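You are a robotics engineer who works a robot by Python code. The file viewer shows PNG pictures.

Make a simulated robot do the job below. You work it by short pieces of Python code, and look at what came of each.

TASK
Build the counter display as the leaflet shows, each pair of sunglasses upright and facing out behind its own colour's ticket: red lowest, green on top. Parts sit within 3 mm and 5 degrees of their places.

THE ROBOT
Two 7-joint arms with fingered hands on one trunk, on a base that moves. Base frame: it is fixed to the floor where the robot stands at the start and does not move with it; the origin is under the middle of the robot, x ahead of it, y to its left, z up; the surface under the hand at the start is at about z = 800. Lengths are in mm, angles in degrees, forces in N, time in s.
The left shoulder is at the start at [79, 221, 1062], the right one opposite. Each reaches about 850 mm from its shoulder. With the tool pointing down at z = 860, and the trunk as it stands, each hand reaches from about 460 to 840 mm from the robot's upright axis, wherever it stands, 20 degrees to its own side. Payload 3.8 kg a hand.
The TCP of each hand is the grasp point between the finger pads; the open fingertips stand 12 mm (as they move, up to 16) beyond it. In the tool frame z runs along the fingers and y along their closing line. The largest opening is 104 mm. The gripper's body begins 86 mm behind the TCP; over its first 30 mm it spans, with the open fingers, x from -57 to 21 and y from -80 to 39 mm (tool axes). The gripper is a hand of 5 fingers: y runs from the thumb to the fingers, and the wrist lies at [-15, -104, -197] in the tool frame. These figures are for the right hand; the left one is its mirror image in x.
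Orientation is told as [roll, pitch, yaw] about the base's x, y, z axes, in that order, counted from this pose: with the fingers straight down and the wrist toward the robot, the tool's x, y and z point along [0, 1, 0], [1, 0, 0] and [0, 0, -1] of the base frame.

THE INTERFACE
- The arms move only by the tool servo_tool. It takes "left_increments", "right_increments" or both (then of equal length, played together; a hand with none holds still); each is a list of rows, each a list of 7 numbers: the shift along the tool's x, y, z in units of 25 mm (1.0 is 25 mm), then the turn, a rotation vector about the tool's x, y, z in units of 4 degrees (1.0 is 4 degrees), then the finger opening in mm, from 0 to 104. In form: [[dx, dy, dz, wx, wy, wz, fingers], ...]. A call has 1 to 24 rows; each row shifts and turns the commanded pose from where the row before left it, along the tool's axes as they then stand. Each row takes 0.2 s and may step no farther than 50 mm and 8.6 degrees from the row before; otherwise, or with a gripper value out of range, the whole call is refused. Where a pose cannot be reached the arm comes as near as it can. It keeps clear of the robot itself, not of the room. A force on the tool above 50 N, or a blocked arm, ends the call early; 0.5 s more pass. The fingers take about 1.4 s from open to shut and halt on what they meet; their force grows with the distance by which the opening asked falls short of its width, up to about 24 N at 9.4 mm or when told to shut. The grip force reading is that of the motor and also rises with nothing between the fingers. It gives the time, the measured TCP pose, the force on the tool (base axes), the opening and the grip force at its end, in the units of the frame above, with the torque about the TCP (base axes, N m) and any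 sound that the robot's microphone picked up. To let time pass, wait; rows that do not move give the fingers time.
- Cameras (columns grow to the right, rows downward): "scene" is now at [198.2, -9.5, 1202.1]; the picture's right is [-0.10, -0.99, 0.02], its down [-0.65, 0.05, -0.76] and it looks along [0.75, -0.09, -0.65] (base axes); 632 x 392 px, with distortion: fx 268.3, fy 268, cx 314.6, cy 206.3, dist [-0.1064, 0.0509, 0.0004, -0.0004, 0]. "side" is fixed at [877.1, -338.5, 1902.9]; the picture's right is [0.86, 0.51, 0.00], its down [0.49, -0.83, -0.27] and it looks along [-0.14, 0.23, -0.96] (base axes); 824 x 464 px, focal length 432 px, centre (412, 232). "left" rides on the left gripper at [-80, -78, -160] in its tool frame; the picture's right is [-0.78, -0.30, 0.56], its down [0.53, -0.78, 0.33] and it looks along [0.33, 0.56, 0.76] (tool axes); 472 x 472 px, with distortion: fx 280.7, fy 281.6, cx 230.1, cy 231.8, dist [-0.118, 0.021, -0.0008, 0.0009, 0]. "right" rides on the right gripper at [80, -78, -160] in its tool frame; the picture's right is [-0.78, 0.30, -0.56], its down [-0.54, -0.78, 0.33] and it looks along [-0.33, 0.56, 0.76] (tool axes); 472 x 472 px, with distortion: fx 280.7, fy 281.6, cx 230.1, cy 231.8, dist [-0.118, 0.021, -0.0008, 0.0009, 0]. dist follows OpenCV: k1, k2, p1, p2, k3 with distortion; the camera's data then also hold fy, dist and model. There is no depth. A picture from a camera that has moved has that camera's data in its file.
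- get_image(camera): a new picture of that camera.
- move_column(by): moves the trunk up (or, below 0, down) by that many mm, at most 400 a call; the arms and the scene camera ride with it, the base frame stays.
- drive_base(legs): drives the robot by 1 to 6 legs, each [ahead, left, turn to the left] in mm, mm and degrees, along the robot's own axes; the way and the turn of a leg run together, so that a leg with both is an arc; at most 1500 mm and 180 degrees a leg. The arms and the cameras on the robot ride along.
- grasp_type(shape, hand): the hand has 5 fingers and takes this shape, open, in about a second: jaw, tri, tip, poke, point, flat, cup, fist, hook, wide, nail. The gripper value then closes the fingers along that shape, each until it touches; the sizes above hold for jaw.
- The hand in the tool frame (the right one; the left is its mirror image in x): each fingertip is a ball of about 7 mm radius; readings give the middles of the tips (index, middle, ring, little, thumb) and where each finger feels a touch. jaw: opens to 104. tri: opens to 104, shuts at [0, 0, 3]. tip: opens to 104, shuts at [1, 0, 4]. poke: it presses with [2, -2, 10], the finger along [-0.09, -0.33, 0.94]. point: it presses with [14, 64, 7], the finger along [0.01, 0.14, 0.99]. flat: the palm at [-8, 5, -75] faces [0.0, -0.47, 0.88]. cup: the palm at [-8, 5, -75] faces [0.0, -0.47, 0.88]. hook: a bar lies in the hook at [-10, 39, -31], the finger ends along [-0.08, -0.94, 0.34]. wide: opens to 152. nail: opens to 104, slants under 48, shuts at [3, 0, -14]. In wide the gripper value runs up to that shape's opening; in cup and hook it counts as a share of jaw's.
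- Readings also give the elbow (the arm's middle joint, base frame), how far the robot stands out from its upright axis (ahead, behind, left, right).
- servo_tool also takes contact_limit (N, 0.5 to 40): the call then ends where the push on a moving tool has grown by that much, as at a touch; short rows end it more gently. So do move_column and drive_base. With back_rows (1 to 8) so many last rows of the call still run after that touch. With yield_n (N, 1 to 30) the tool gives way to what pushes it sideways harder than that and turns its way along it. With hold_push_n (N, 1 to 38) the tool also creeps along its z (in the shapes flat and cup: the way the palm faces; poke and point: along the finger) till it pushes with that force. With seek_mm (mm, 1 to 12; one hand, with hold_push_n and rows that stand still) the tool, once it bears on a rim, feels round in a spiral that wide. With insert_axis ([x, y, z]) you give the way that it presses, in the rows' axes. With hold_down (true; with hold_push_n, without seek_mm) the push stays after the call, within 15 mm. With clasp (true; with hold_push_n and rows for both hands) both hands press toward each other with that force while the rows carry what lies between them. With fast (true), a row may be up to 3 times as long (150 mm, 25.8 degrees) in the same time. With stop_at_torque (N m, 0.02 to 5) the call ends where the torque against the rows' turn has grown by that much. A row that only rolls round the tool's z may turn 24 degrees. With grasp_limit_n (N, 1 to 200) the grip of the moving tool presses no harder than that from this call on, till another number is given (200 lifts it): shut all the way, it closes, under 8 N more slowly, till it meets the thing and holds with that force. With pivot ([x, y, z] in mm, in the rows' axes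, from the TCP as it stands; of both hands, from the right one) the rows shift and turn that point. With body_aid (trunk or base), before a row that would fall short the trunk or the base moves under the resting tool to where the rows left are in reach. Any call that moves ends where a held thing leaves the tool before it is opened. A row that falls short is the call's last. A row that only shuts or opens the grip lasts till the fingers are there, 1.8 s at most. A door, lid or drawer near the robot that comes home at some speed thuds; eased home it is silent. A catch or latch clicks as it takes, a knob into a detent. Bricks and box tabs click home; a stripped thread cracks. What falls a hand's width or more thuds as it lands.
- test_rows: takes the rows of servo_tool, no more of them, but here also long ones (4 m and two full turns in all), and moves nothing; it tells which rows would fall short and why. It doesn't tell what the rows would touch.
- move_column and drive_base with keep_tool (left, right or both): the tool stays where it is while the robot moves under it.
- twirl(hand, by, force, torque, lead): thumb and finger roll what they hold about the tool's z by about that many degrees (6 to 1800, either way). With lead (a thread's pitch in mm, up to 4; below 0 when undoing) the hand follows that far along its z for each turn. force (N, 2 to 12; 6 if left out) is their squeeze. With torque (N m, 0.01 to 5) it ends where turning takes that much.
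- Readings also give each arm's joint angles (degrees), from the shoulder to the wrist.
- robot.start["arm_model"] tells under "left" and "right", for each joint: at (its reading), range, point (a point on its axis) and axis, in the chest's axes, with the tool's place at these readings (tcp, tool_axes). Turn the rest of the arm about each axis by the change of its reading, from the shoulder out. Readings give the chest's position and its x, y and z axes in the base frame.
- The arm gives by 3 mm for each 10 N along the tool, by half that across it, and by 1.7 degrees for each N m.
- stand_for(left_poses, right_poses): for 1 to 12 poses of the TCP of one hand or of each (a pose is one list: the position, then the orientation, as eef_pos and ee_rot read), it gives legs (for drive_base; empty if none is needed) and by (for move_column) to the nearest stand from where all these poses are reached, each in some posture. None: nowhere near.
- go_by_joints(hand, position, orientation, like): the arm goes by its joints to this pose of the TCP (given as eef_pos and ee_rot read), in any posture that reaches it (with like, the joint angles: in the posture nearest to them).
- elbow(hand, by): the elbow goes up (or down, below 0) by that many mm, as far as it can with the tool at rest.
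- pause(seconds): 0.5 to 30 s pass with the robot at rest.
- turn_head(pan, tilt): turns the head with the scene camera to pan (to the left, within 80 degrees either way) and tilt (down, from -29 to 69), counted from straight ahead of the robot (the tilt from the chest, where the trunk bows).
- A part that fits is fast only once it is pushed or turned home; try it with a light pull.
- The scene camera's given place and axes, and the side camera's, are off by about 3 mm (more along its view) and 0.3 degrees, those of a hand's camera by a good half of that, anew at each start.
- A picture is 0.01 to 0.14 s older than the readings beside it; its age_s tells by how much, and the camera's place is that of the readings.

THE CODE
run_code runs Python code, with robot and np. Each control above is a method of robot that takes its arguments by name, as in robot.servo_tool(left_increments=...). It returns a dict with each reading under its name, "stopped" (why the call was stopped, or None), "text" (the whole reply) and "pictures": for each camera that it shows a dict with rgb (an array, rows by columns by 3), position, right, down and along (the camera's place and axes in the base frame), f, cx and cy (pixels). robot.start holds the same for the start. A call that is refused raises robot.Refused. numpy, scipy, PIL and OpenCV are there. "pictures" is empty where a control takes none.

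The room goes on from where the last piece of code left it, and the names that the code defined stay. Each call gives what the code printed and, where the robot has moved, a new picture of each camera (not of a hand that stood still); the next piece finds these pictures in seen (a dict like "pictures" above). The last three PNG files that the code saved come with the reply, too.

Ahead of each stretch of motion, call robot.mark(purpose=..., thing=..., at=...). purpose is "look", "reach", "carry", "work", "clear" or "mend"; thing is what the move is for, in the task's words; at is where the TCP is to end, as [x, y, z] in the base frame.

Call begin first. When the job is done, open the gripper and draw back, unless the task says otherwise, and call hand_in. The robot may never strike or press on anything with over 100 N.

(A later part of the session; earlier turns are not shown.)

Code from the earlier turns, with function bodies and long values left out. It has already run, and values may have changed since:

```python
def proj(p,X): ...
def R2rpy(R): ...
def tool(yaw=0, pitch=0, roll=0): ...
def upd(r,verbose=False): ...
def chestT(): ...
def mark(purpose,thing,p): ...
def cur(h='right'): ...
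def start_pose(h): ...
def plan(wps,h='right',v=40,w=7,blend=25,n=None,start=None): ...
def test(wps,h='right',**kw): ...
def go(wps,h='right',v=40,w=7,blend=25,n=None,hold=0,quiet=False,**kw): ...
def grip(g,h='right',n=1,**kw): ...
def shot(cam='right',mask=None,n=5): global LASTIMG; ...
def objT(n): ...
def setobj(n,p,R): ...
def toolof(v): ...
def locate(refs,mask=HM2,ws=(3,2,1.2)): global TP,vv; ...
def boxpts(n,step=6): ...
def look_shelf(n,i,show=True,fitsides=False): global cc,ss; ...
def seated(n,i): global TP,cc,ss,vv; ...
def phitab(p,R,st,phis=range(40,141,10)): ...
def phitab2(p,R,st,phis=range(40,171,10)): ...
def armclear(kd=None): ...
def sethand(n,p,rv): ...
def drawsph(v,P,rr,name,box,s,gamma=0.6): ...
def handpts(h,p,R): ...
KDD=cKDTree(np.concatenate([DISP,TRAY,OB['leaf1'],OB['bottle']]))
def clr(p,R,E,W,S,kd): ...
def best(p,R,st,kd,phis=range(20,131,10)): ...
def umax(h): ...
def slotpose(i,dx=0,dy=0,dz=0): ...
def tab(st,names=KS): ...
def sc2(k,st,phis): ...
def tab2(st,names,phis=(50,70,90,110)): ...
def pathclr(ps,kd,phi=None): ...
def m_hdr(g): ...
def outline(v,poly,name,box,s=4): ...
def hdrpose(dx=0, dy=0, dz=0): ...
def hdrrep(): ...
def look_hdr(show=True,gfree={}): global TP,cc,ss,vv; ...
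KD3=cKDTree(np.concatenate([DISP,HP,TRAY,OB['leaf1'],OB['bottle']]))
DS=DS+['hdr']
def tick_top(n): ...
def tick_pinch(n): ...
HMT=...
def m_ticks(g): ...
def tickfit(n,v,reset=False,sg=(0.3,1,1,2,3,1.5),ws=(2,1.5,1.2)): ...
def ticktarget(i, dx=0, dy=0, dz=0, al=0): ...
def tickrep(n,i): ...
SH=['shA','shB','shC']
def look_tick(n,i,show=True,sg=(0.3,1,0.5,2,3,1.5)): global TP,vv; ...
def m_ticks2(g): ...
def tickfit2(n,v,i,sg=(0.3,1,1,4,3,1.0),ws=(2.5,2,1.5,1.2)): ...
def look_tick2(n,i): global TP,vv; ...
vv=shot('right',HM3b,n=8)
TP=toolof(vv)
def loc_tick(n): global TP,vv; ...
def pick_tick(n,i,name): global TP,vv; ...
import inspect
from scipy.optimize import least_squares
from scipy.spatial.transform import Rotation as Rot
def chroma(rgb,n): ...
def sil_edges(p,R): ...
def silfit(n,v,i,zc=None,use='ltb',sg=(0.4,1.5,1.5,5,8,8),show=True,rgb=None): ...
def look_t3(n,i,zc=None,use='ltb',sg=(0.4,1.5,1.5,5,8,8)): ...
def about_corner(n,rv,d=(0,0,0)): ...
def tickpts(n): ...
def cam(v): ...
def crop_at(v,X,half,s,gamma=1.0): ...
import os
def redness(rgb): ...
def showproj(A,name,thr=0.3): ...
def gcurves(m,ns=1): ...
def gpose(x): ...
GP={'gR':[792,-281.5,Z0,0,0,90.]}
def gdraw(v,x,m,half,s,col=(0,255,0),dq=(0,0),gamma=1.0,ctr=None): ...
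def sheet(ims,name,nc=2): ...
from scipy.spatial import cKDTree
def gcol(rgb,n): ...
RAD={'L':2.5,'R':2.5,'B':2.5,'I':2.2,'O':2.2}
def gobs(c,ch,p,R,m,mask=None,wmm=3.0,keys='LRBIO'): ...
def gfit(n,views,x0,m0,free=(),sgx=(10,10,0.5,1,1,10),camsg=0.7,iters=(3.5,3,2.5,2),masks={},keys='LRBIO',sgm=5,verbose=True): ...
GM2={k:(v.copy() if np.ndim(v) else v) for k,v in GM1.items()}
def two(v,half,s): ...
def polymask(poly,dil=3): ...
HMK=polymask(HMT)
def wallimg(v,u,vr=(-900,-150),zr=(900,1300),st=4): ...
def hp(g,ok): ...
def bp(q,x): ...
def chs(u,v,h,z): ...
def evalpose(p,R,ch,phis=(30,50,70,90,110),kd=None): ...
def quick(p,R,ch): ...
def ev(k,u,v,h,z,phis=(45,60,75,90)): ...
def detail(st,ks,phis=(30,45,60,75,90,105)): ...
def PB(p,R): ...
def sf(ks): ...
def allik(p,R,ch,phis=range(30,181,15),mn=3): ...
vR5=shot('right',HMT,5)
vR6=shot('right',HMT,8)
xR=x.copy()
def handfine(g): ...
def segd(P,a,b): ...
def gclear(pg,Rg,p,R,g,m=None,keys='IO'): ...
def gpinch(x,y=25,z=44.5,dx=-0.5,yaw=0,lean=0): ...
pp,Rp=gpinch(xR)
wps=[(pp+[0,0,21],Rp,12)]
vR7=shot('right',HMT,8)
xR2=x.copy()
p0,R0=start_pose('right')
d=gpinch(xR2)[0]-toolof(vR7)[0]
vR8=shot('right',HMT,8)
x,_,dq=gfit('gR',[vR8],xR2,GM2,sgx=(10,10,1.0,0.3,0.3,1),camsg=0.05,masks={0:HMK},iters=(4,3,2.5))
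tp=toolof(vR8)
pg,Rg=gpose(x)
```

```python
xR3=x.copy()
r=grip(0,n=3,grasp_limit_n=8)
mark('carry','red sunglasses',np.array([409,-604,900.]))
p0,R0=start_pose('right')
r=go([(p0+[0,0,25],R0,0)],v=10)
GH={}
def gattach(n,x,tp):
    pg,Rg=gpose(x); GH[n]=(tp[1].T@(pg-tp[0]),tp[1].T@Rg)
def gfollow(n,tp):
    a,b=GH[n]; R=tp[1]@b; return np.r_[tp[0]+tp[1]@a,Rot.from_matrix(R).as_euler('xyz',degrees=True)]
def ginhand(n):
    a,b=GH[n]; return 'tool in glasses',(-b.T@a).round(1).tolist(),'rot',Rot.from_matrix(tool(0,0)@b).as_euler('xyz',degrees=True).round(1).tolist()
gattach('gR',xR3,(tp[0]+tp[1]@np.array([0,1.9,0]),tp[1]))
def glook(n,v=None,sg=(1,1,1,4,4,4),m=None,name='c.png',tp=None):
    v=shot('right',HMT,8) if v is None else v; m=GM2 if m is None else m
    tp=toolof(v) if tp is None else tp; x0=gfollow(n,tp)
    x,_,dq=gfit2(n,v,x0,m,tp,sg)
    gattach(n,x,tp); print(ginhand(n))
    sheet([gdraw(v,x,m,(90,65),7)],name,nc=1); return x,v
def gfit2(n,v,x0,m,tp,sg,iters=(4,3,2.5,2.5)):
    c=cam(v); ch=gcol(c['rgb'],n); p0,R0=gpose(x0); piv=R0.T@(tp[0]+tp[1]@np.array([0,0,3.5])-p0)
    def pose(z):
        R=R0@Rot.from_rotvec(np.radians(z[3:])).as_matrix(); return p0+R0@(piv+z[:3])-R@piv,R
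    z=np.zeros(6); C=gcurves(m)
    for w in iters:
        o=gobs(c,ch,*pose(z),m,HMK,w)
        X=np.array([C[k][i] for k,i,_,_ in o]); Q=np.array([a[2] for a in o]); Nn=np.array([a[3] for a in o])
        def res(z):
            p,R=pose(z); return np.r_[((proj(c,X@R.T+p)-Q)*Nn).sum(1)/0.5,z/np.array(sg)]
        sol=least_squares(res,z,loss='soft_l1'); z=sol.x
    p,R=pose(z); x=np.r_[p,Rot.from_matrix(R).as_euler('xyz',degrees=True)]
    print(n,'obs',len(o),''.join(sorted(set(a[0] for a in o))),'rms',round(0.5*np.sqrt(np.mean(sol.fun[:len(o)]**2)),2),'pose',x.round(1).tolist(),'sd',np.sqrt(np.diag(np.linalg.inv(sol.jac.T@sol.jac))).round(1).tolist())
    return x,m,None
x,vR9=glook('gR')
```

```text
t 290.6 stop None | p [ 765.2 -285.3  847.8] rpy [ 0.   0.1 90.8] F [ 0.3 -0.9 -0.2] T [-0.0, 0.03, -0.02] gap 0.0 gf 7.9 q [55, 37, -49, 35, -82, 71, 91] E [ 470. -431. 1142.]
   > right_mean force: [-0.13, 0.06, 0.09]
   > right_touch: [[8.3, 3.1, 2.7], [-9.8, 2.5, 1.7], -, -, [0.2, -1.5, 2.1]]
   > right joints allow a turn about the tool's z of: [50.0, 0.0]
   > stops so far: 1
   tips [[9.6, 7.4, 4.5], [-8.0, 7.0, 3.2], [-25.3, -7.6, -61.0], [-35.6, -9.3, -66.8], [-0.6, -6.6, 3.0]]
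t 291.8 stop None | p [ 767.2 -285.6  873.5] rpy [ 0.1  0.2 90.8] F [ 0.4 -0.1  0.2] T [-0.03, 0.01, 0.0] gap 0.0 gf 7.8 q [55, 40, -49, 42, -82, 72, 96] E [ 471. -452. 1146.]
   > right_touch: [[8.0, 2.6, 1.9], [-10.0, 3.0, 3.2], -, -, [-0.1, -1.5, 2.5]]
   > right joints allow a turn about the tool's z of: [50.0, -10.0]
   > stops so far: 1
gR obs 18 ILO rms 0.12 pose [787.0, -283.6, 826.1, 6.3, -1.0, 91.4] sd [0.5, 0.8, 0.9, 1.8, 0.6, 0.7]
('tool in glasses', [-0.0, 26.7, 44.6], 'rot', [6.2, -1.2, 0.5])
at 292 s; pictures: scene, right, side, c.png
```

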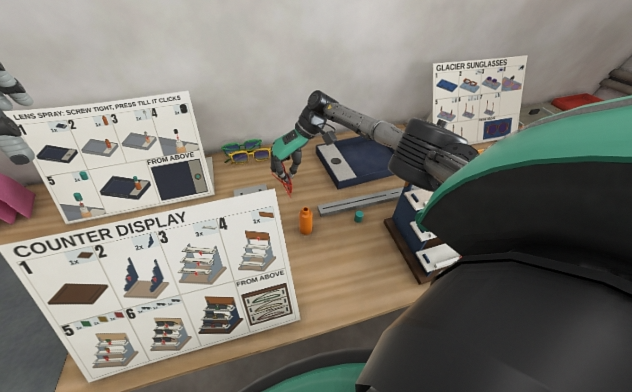

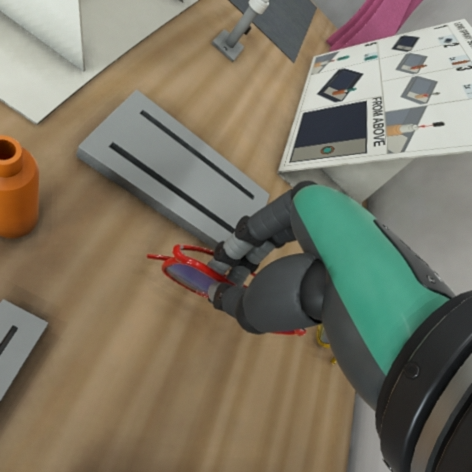

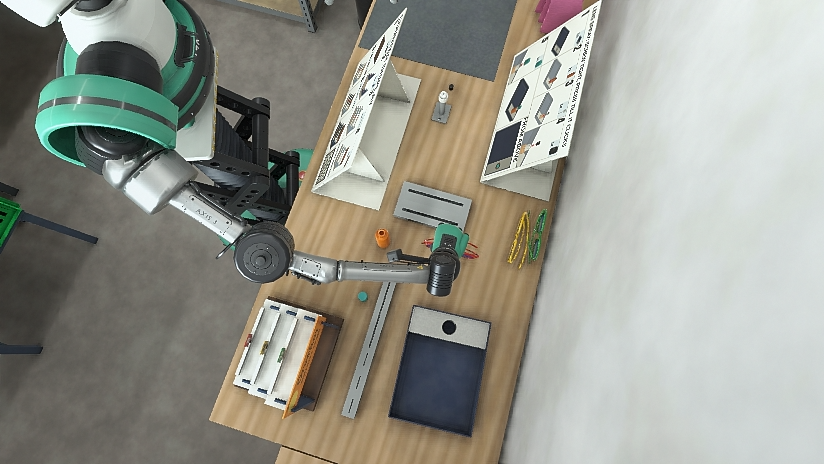

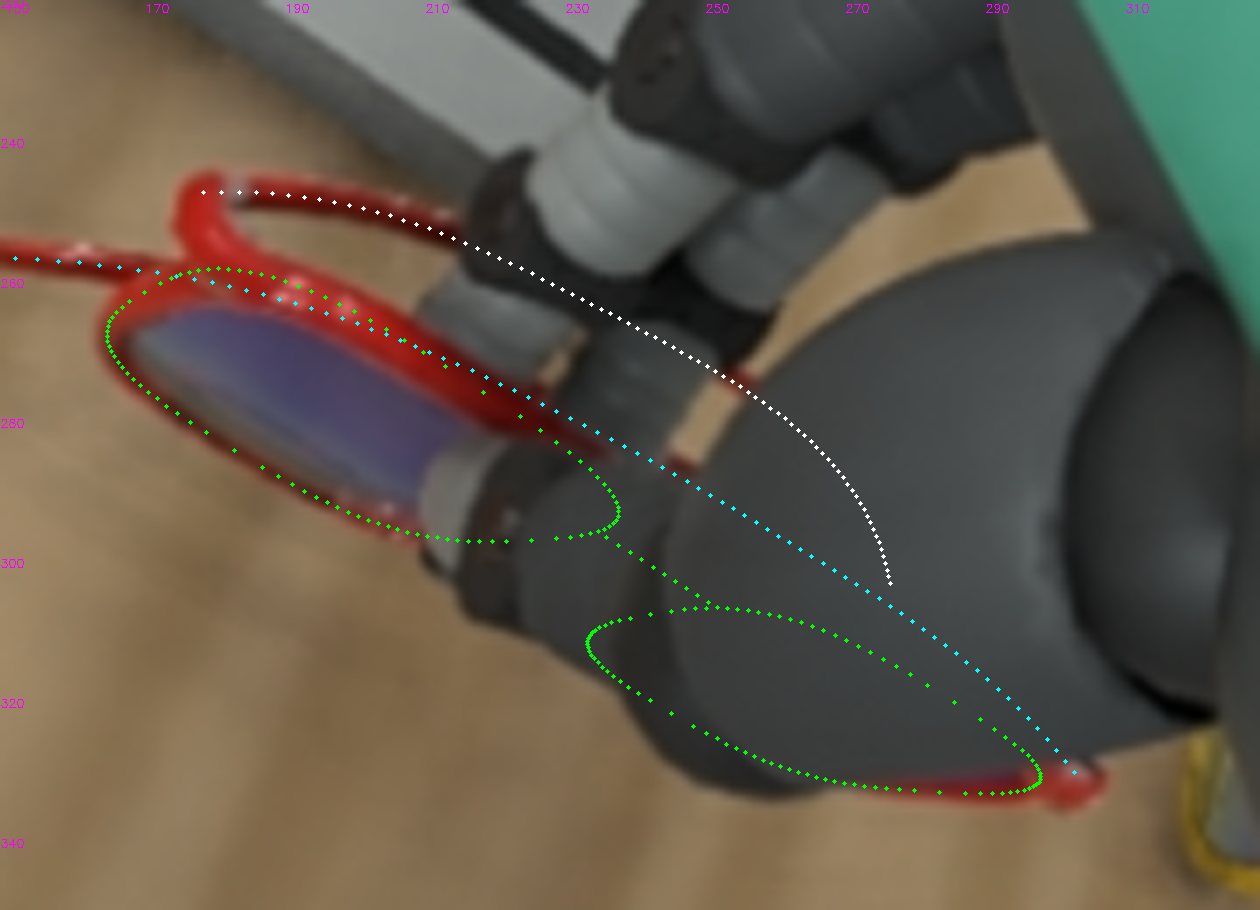

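```python
r=robot.pause(seconds=1.0); upd(r); print(r['time_s'],r.get('right_mean force'),r['right_fingertips'])
x,vR9=glook('gR')
def gplace(i,dx=14.5,dy=0,dz=0):
    p,R=objT(SH[i]); ps_,Rs_=slotpose(i)
    return ps_+Rs_@np.array([dx-4.0,dy,-10+2.3+dz]),Rs_
for i in range(3): print(gplace(i)[0], objT(SH[i])[0], Rot.from_matrix(objT(SH[i])[1]).as_euler('xyz',degrees=True).round(1))
def gtool(n,p,R):
    a,b=GH[n]; Rt=R@b.T; return p-Rt@a,Rt
ph,Rh=gtool('gR',*gplace(0,dz=30)); print(ph,R2rpy(Rh))
```

```text
292.8 [0.19, -0.08, -0.06] [[9.6, 7.4, 4.5], [-7.9, 8.8, 4.9], [-25.5, -5.2, -66.0], [-37.6, -6.0, -70.1], [-0.6, -6.6, 3.0]]
gR obs 18 ILO rms 0.12 pose [786.9, -283.4, 825.9, 6.8, -1.0, 91.6] sd [0.5, 0.8, 0.9, 1.7, 0.6, 0.7]
('tool in glasses', [-0.0, 26.8, 44.5], 'rot', [6.7, -1.1, 0.6])
[ 409.  -629.2  854.3] [ 421.6 -629.1  848.1] [ 0.2 -0.1  0.4]
[ 465.2 -630.1  901.8] [ 477.7 -630.   895.4] [0.1 0.7 0.4]
[ 520.9 -629.1  949.8] [ 533.5 -629.   943.6] [ 0.1 -0.2  0.5]
[ 408.7 -602.6  928.9] [-6.6  1.  -0.3]
at 293 s; pictures: scene, side, c.png
```

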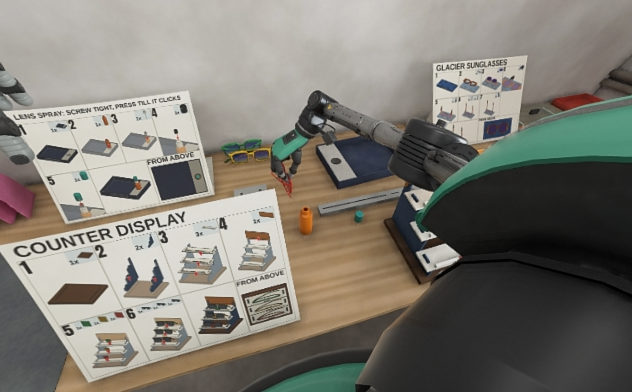

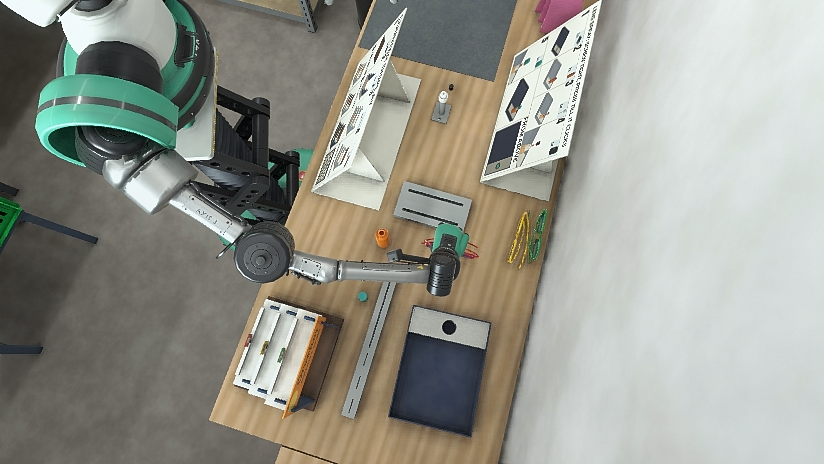

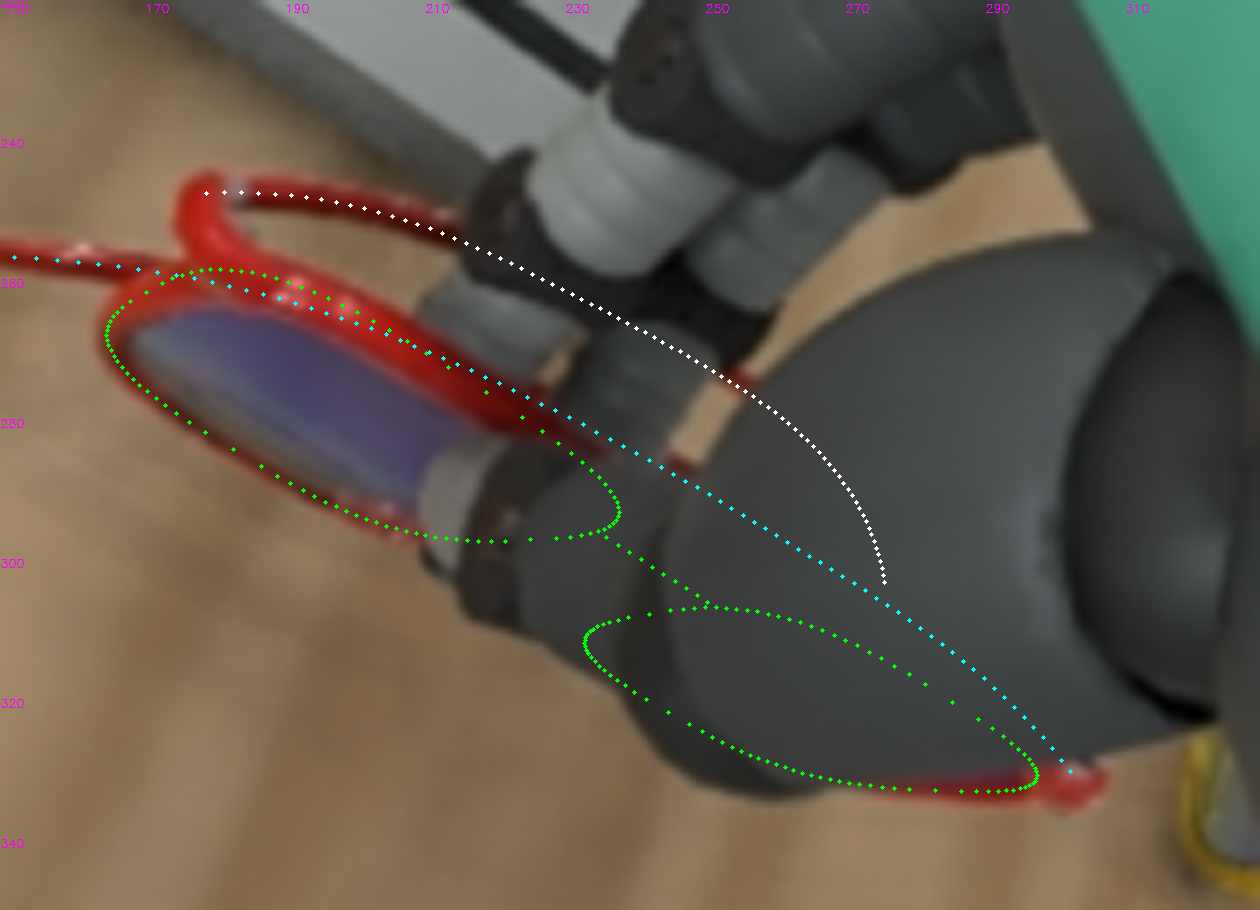

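```python
def tick_cloud(n):
    p,R=objT(n); return np.array([p+R@np.array([0,y,z]) for y in np.linspace(-15,15,11) for z in np.linspace(9,27.5,7)])
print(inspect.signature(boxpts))
def dense(n,step=2.0):
    return boxpts(n) if boxpts.__code__.co_argcount==1 else boxpts(n,step)
try:
    for n in ('shA','sL','hdr'): print(n,dense(n).shape,dense(n).min(0).round(),dense(n).max(0).round())
except Exception as e: print('err',e)
print(KDD.data.shape,KDD.data.min(0),KDD.data.max(0))
def gcarry(n,ps,kd,m=None):
    C=np.vstack(list(gcurves(GM2 if m is None else m).values())); a,b=GH[n]; out=[]
    for p,R,g in ps: out.append(int(kd.query((C@b.T+a)@R.T+p)[0].min()-2.5))
    print('glasses clearance',out)
p0,R0=cur()
Rh=tool(0,1)@Rot.from_euler('y',0,degrees=True).as_matrix()
ph,Rh=gtool('gR',*gplace(0,dz=34)); Rh=Rot.from_rotvec(Rot.from_matrix(Rh@tool(0,0).T).as_rotvec()*0.7).as_matrix()@tool(0,0)
pe=ph-[0,0,34]
wps=[(p0+[-15,-10,70],R0,0),(np.array([640,-370,985.]),tool(66,0),0),(np.array([450,-470,1000.]),tool(22,0),0),(ph+[-3,15,45],Rh,0),(ph,Rh,0)]
ps=test(wps+[(pe,Rh,0)],v=38,blend=50)
gcarry('gR',ps,KD3); pathclr(ps,KD3)
```

```text
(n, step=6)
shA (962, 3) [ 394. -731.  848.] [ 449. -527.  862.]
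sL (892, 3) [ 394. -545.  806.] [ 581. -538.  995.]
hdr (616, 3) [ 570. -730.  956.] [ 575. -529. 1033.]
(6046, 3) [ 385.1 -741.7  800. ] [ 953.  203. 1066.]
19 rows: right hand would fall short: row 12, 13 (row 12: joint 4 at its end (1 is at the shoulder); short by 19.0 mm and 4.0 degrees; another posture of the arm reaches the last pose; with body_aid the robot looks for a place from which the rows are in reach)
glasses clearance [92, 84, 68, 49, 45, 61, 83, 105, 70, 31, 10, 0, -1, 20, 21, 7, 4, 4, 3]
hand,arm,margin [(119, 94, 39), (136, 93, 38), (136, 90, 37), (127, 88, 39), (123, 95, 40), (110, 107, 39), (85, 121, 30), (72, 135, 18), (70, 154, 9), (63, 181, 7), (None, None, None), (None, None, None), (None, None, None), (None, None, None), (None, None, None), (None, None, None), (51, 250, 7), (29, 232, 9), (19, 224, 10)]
at 293 s; pictures: scene, side
```

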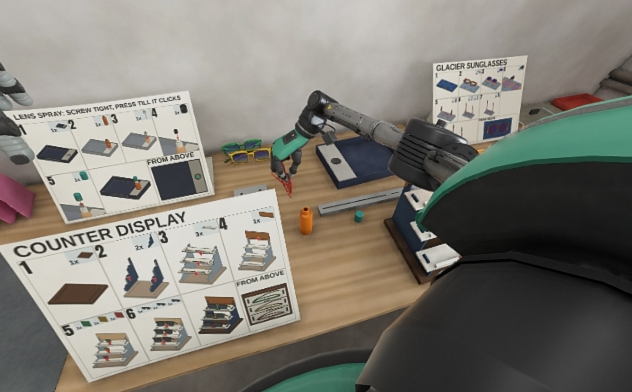

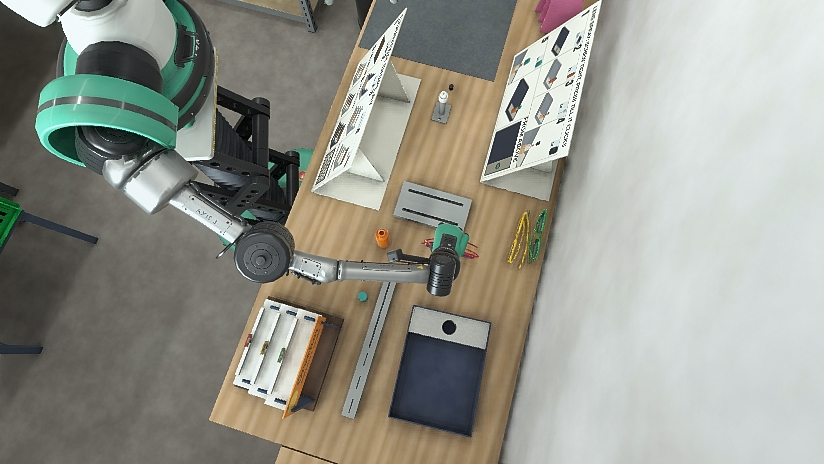

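```python
wps=[(p0+[-5,-8,90],R0,0),(np.array([710,-420,1090.]),tool(60,0),0),(np.array([600,-580,1120.]),tool(18,0),0),(np.array([500,-604,1100.]),tool(2,0),0),(ph+[-2,0,70],Rh,0),(ph,Rh,0)]
ps=test(wps+[(pe,Rh,0)],v=40,blend=55)
gcarry('gR',ps,KD3); pathclr(ps,KD3)
print([round(quick(p,R,chestT())) for p,R,g in ps])
```

```text
23 rows: every row is in reach
glasses clearance [95, 93, 94, 102, 117, 141, 168, 150, 123, 97, 73, 55, 46, 33, 23, 25, 57, 41, 48, 18, 4, 4, 3]
hand,arm,margin [(120, 96, 39), (146, 100, 37), (164, 106, 35), (178, 112, 35), (181, 124, 35), (166, 142, 35), (154, 163, 34), (142, 179, 34), (129, 193, 28), (120, 206, 11), (117, 221, 31), (119, 235, 23), (115, 250, 17), (106, 263, 13), (98, 276, 10), (95, 288, 8), (92, 292, 7), (94, 295, 5), (None, None, None), (None, None, None), (54, 252, 7), (29, 232, 9), (19, 224, 10)]
[595, 583, 567, 545, 523, 502, 485, 467, 448, 431, 416, 403, 391, 370, 342, 315, 293, 276, 266, 271, 287, 301, 308]
at 293 s; pictures: scene, side
```

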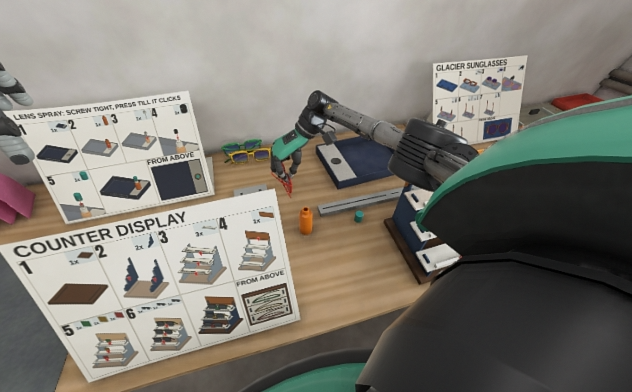

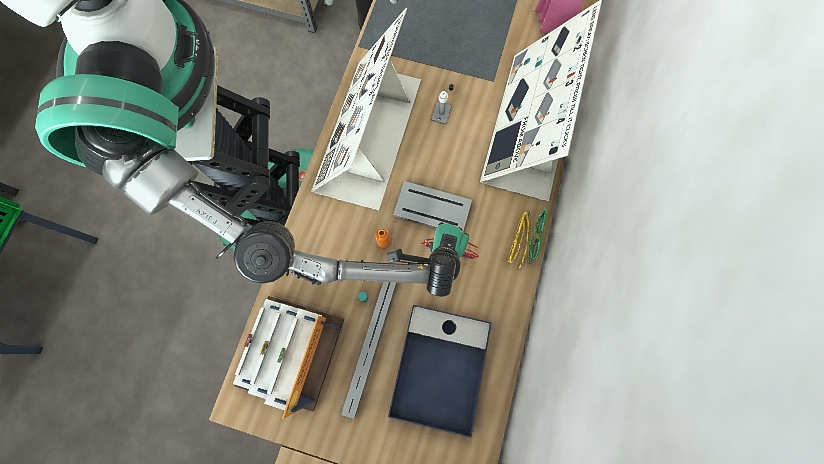

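```python
ph=pe+[-1,0,64]
wps=[(p0+[-5,-8,90],R0,0),(np.array([710,-420,1092.]),tool(60,0),0),(np.array([600,-585,1126.]),tool(18,0),0),(np.array([492,-618,1108.]),tool(2,0),0),(ph+[2,-8,50],Rh,0),(ph,Rh,0)]
ps=test(wps,v=36,blend=50)
gcarry('gR',ps,KD3)
if 'every row' in robot.test_rows(right_increments=plan(wps,v=36,blend=50)[0])['text']:
    mark('carry','red sunglasses',ph)
    r=go(wps,v=36,blend=50)
else: print('not run')
```

```text
24 rows: every row is in reach
glasses clearance [95, 93, 93, 98, 108, 125, 147, 171, 151, 125, 100, 77, 60, 53, 45, 31, 23, 38, 63, 50, 49, 36, 15, 8]
Traceback (most recent call last):
  File "code239", line 6, in <module>
    if 'every row' in robot.test_rows(right_increments=plan(wps,v=36,blend=50)[0])['text']:
                      ~~~~~~~~~~~~~~~^^^^^^^^^^^^^^^^^^^^^^^^^^^^^^^^^^^^^^^^^^^^^
Refused: a row must be a list of 7 entries
at 293 s; pictures: scene, side
```

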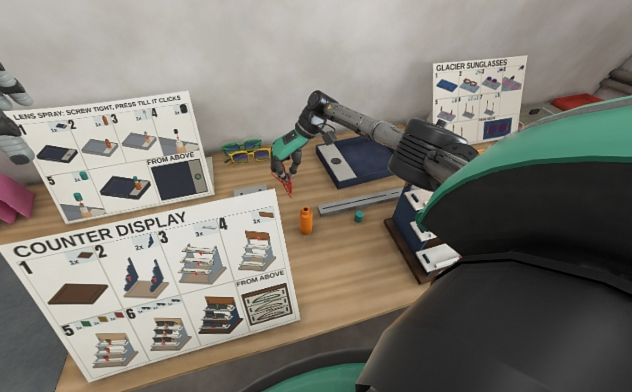

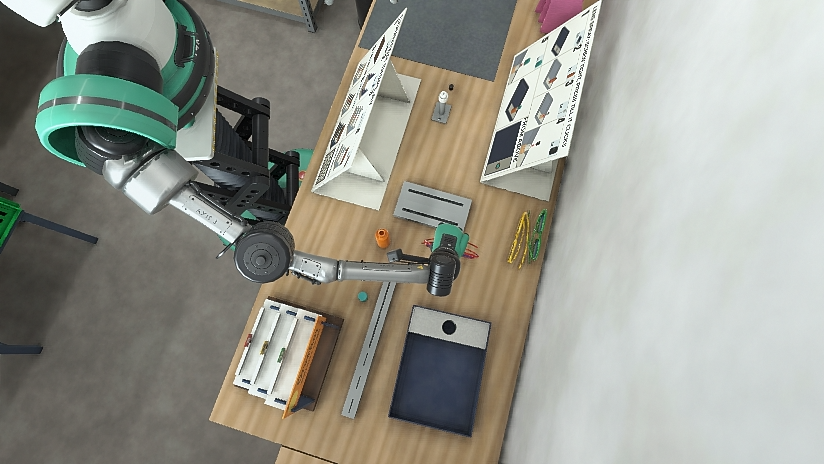

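```python
ph=pe+[-3,0,66]
wps=wps[:4]+[(ph+[2,-8,50],Rh,0),(ph,Rh,0)]
ps=test(wps,v=36,blend=50)
mark('carry','red sunglasses',ph)
r=go(wps,v=36,blend=50)
HMG=np.array([[140,235],[215,235],[238,205],[300,178],[345,185],[472,285],[472,472],[372,472],[370,390],[318,350],[255,360],[200,320],[150,295]],float)
def gshelf(n,i,refs=None):
    global vv
    locate(DS if refs is None else refs,HMG)
    x,_=glook(n,v=vv,tp=TP)
    pg,Rg=gpose(x); pt,Rt=gplace(i)
    print('vs place',(Rt.T@(pg-pt)).round(1),Rot.from_matrix(Rt.T@Rg).as_euler('xyz',degrees=True).round(1))
    return x
x=gshelf('gR',0)
```

```text
24 rows: every row is in reach
t 298.8 stop None | p [ 404.4 -602.7  964.7] rpy [-4.4  0.7 -0.2] F [ 0.6 -0.7 -0.4] T [0.0, 0.0, 0.02] gap 0.0 gf 8.2 q [-38, -6, 76, 139, -124, 82, 150] E [  48. -431. 1043.]
   > right_touch: [[7.5, 2.2, 1.5], [-10.3, 3.1, 2.5], -, -, [-0.4, -0.6, 1.6]]
   > right joints allow a turn about the tool's z of: [10.0, -150.0]
   > stops so far: 1
tool [ 403.8 -604.1  964.2] [-4.4  0.8 -0.1] e [0.13, 0.73, -0.65, 0.05, 0.11, 0.08]
gR obs 13 ILO rms 0.19 pose [405.5, -626.8, 917.5, 5.4, -2.6, -1.1] sd [0.5, 0.9, 0.9, 2.1, 0.7, 1.0]
('tool in glasses', [0.0, 27.0, 44.4], 'rot', [9.8, -3.3, -1.3])
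vs place [-3.4  2.6 63.2] [ 5.3 -2.6 -1.5]
at 299 s; pictures: scene, right, side, c.png
```

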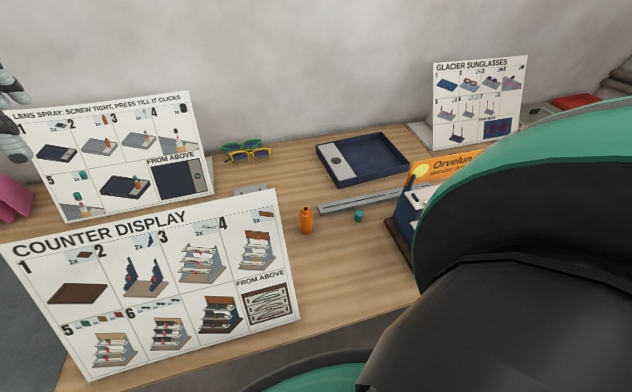

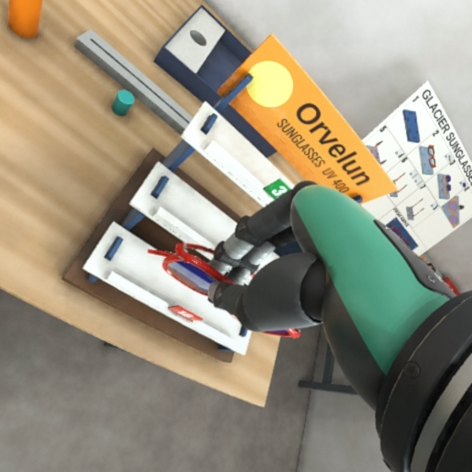

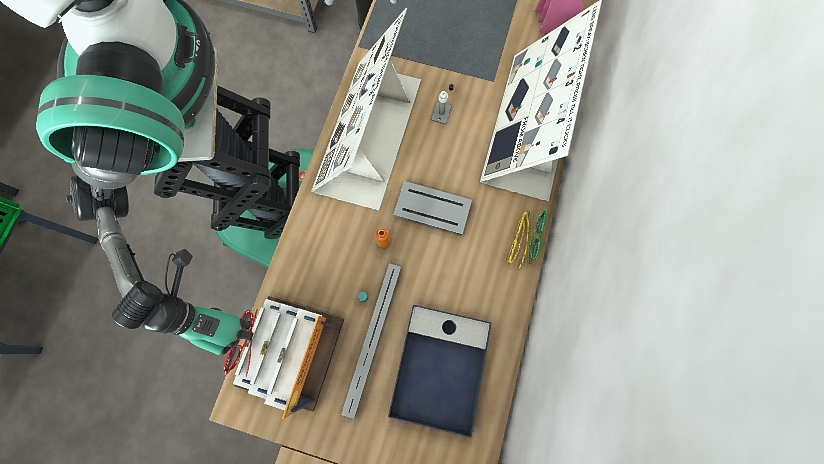

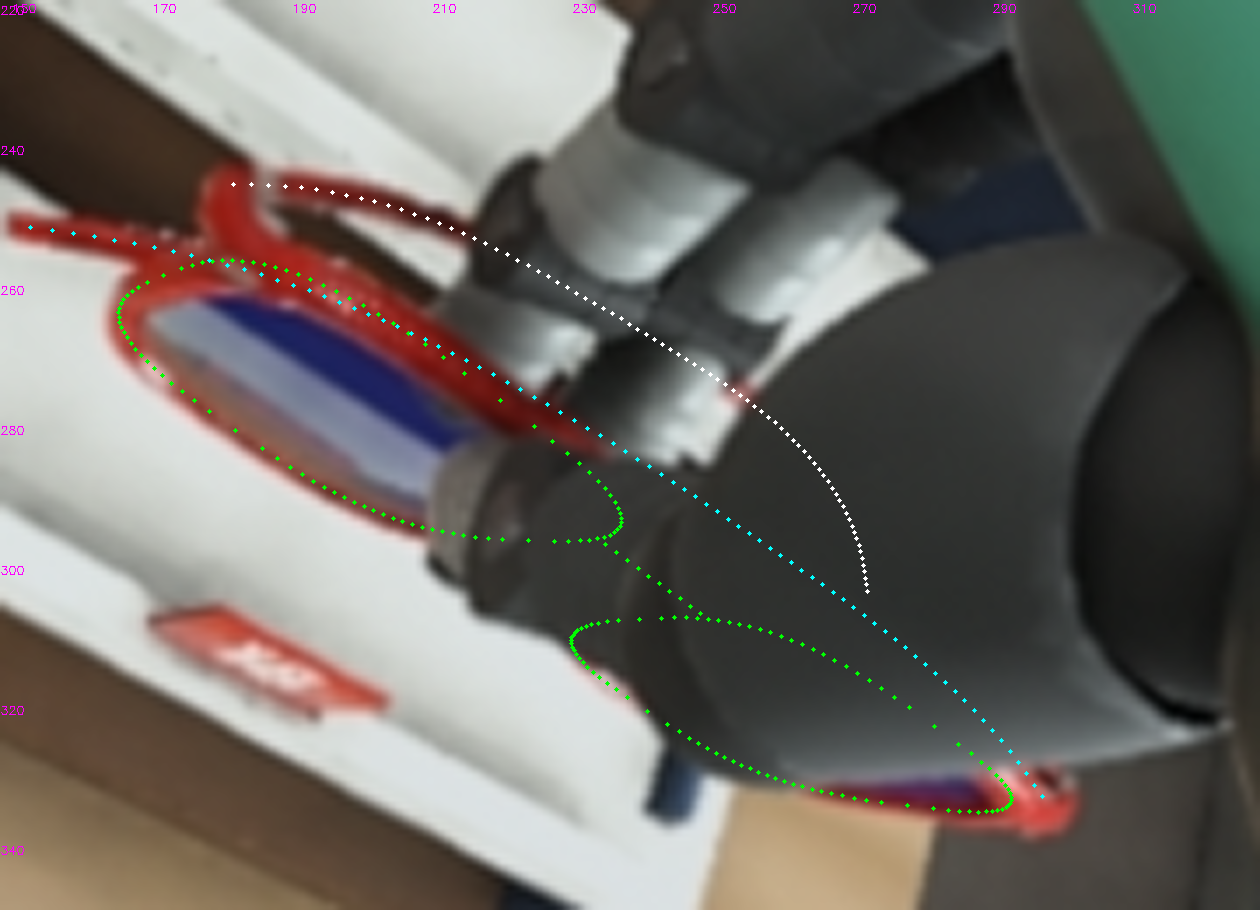

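```python
for n,i in (('tR',0),('tY',1),('tG',2)):
    ps_,Rs_=slotpose(i); Rl=Rs_@Rot.from_euler('y',3,degrees=True).as_matrix(); setobj(n,ps_+Rl@np.array([0,0,-8.6]),Rl)
DP={n:boxpts(n,2) for n in ('shA','shB','shC','sL','sR','hdr')}
for n in ('tR','tY','tG'): DP[n]=tick_cloud(n)
def hclear(p,R,g,extra={}):
    out={}
    for n,X in {**DP,**extra}.items():
        Y=(X-p)@R; Y=Y[np.linalg.norm(Y,axis=1)<130]
        if len(Y):
            d=min(segd(Y,a,b).min()-r for a,b,r in handfine(g))
            if d<25: out[n]=round(float(d),1)
    return out
KDP=cKDTree(np.vstack(list(DP.values())))
def gcorrect(n,pt,Rt):
    ph,Rh=gtool(n,pt,Rt); p0,R0=start_pose('right')
    return p0+(ph-TP[0]),Rh@TP[1].T@R0
pt,Rt=gplace(0)
Rt2=Rt@Rot.from_euler('xyz',[1.0,-1.0,0],degrees=True).as_matrix()
ph,Rh=gtool('gR',pt,Rt2); print(ph,R2rpy(Rh),hclear(ph,Rh,11))
p1,R1=gcorrect('gR',gplace(0,dx=14,dz=52)[0],Rt2); p2,_=gcorrect('gR',gplace(0,dx=14.5,dz=14)[0],Rt2)
wps=[(p1,R1,0),(p2,R1,0)]
ps=test(wps+[(p2-[0,0,16],R1,0)],v=10,w=3,blend=5); gcarry('gR',[(p+TP[0]-start_pose('right')[0],R,g) for p,R,g in ps],KDP)
```

```text
[ 408.  -603.1  899.2] [-8.6  2.4  1.2] {'shB': 2.6, 'tR': 11.6, 'tY': 1.6}
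9 rows: every row is in reach
glasses clearance [9, 6, 5, 4, 4, 6, 4, 3, 3]
at 299 s; pictures: scene, side
```

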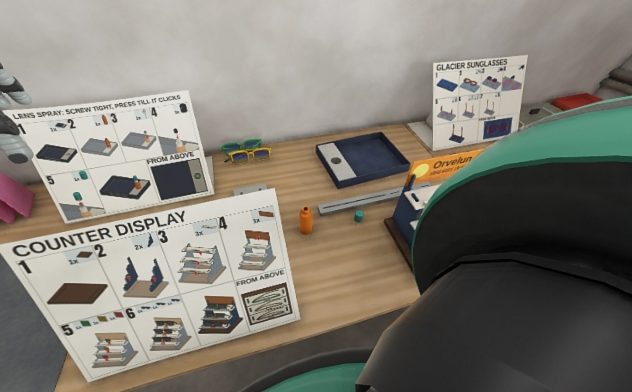

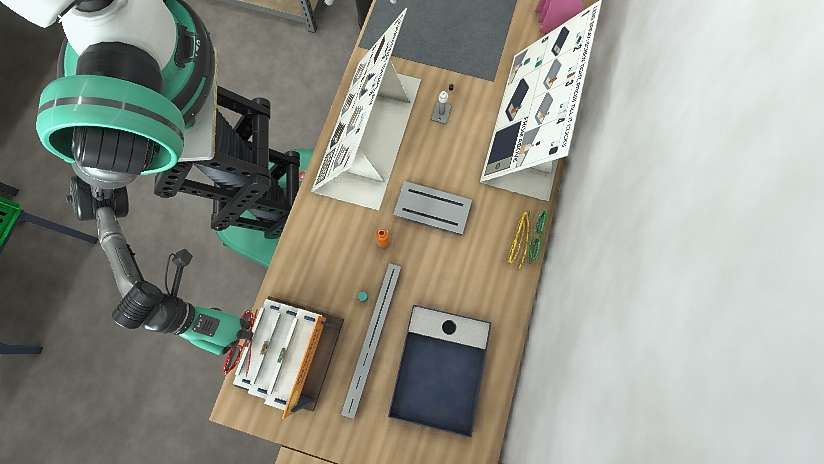

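```python
Rt2=Rt@Rot.from_euler('xyz',[1.2,-3.0,0],degrees=True).as_matrix()
ph,Rh=gtool('gR',gplace(0,dx=14)[0],Rt2); print(ph,R2rpy(Rh),hclear(ph,Rh,11))
p1,R1=gcorrect('gR',gplace(0,dx=13,dz=55)[0],Rt2); p2,_=gcorrect('gR',gplace(0,dx=13.8,dz=14)[0],Rt2)
wps=[(p1,R1,0),(p2,R1,0)]
mark('carry','red sunglasses',p2)
r=go(wps,v=9,w=3,blend=5,contact_limit=3)
x=gshelf('gR',0)
```

```text
[ 405.9 -603.3  899.3] [-8.5  0.4  1.2] {'shB': 5.5, 'tR': 11.7, 'tY': 3.6}
t 301.3 stop None | p [ 408.4 -602.7  913.4] rpy [-8.6  0.4  1.1] F [ 0.6  0.2 -0.1] T [0.02, 0.04, 0.0] gap 0.0 gf 8.7 q [-52, -5, 62, 136, -128, 61, 153] E [   7. -451. 1090.]
   > right_touch: [[7.5, 3.7, 1.8], [-10.5, 2.8, 2.9], -, -, [-0.8, -0.8, 2.4]]
   > right joints allow a turn about the tool's z of: [20.0, -260.0]
   > stops so far: 1
tool [ 408.5 -604.1  913.6] [-8.5  0.5  1.2] e [0.69, -0.18, -0.09, -0.05, 0.07, -0.05]
gR obs 11 ILO rms 0.17 pose [410.7, -629.6, 868.7, 1.8, -1.8, 0.5] sd [0.6, 0.9, 1.0, 1.9, 0.8, 0.9]
('tool in glasses', [-0.6, 26.9, 44.2], 'rot', [10.3, -2.1, -1.0])
vs place [ 1.7 -0.3 14.4] [ 1.7 -1.7  0.1]
at 301 s; pictures: scene, right, side, c.png
```

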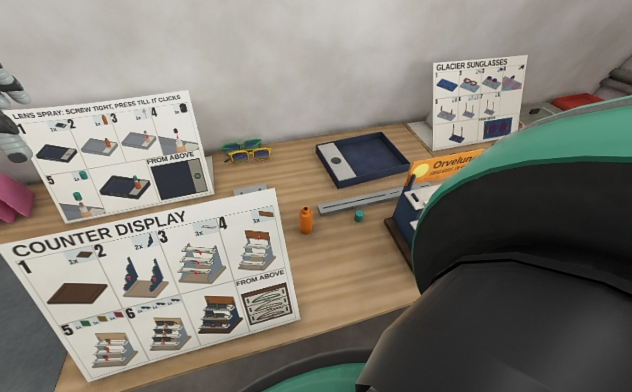

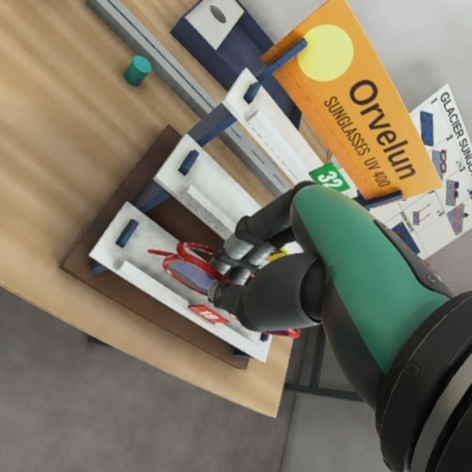

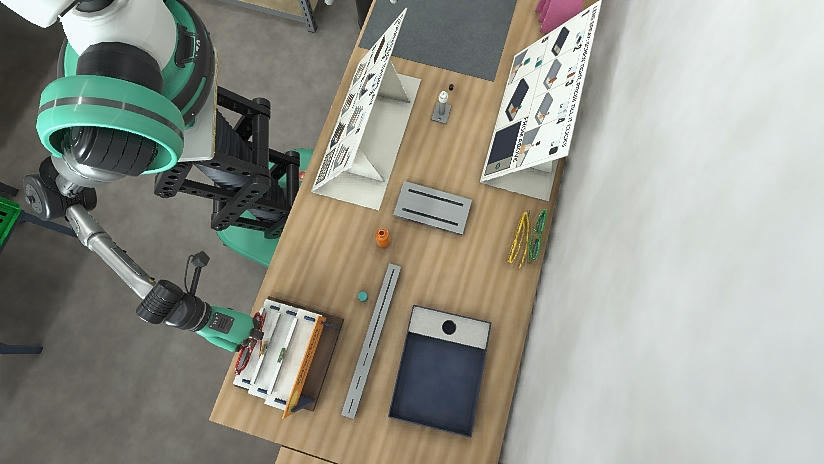

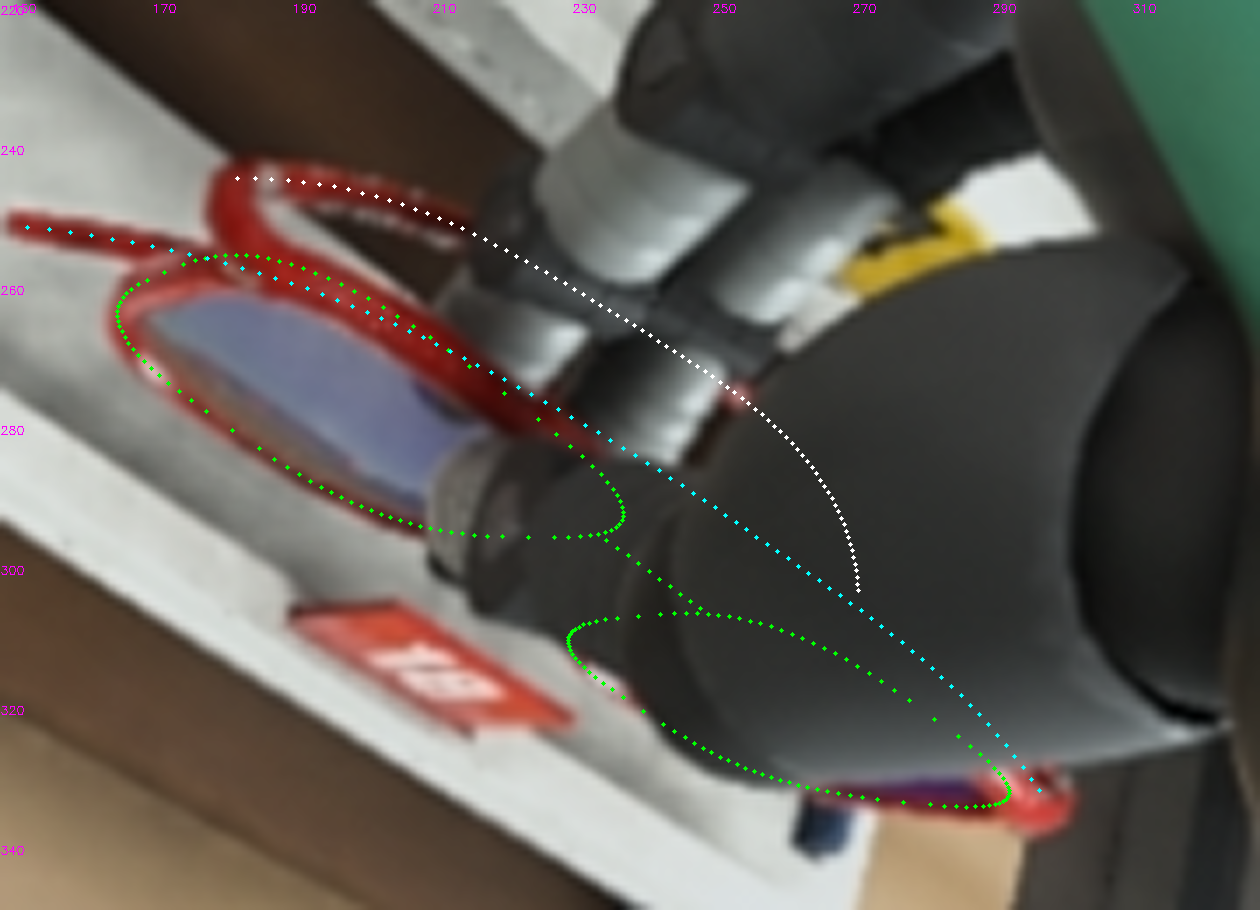

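```python
p0,R0=start_pose('right')
mark('carry','red sunglasses',p0+[-1.5,0,-15])
r=go([(p0+[-1.4,0.2,-5],R0,0),(p0+[-1.4,0.2,-16.5],R0,0)],v=3.5,blend=1,contact_limit=1.5)
x=gshelf('gR',0)
print(hclear(*TP,11))
```

```text
t 303.1 stop None | p [ 406.7 -601.8  897. ] rpy [-8.6  0.5  1.2] F [ 0.1  0.8 -0.6] T [-0.03, 0.01, 0.0] gap 0.0 gf 7.8 q [-58, -1, 58, 134, -128, 53, 157] E [  -2. -473. 1114.]
   > right_touch: [[9.0, 3.3, 2.2], [-10.8, 3.1, 2.8], -, -, [0.2, -0.6, 2.5]]
   > right joints allow a turn about the tool's z of: [20.0, -260.0]
   > stops so far: 1
tool [ 406.4 -603.   897.7] [-8.5  0.5  1.2] e [0.06, 0.13, -0.34, 0.02, 0.03, 0.02]
gR obs 7 ILO rms 0.18 pose [408.8, -628.2, 852.6, 2.3, -2.0, 0.7] sd [0.6, 1.0, 0.9, 2.2, 0.9, 2.1]
('tool in glasses', [-0.6, 26.9, 44.2], 'rot', [10.8, -2.4, -0.8])
vs place [-0.2  1.  -1.7] [ 2.1 -1.9  0.3]
{'shA': 24.9, 'shB': 4.2, 'tR': 10.5, 'tY': 3.4}
at 303 s; pictures: scene, right, side, c.png
```

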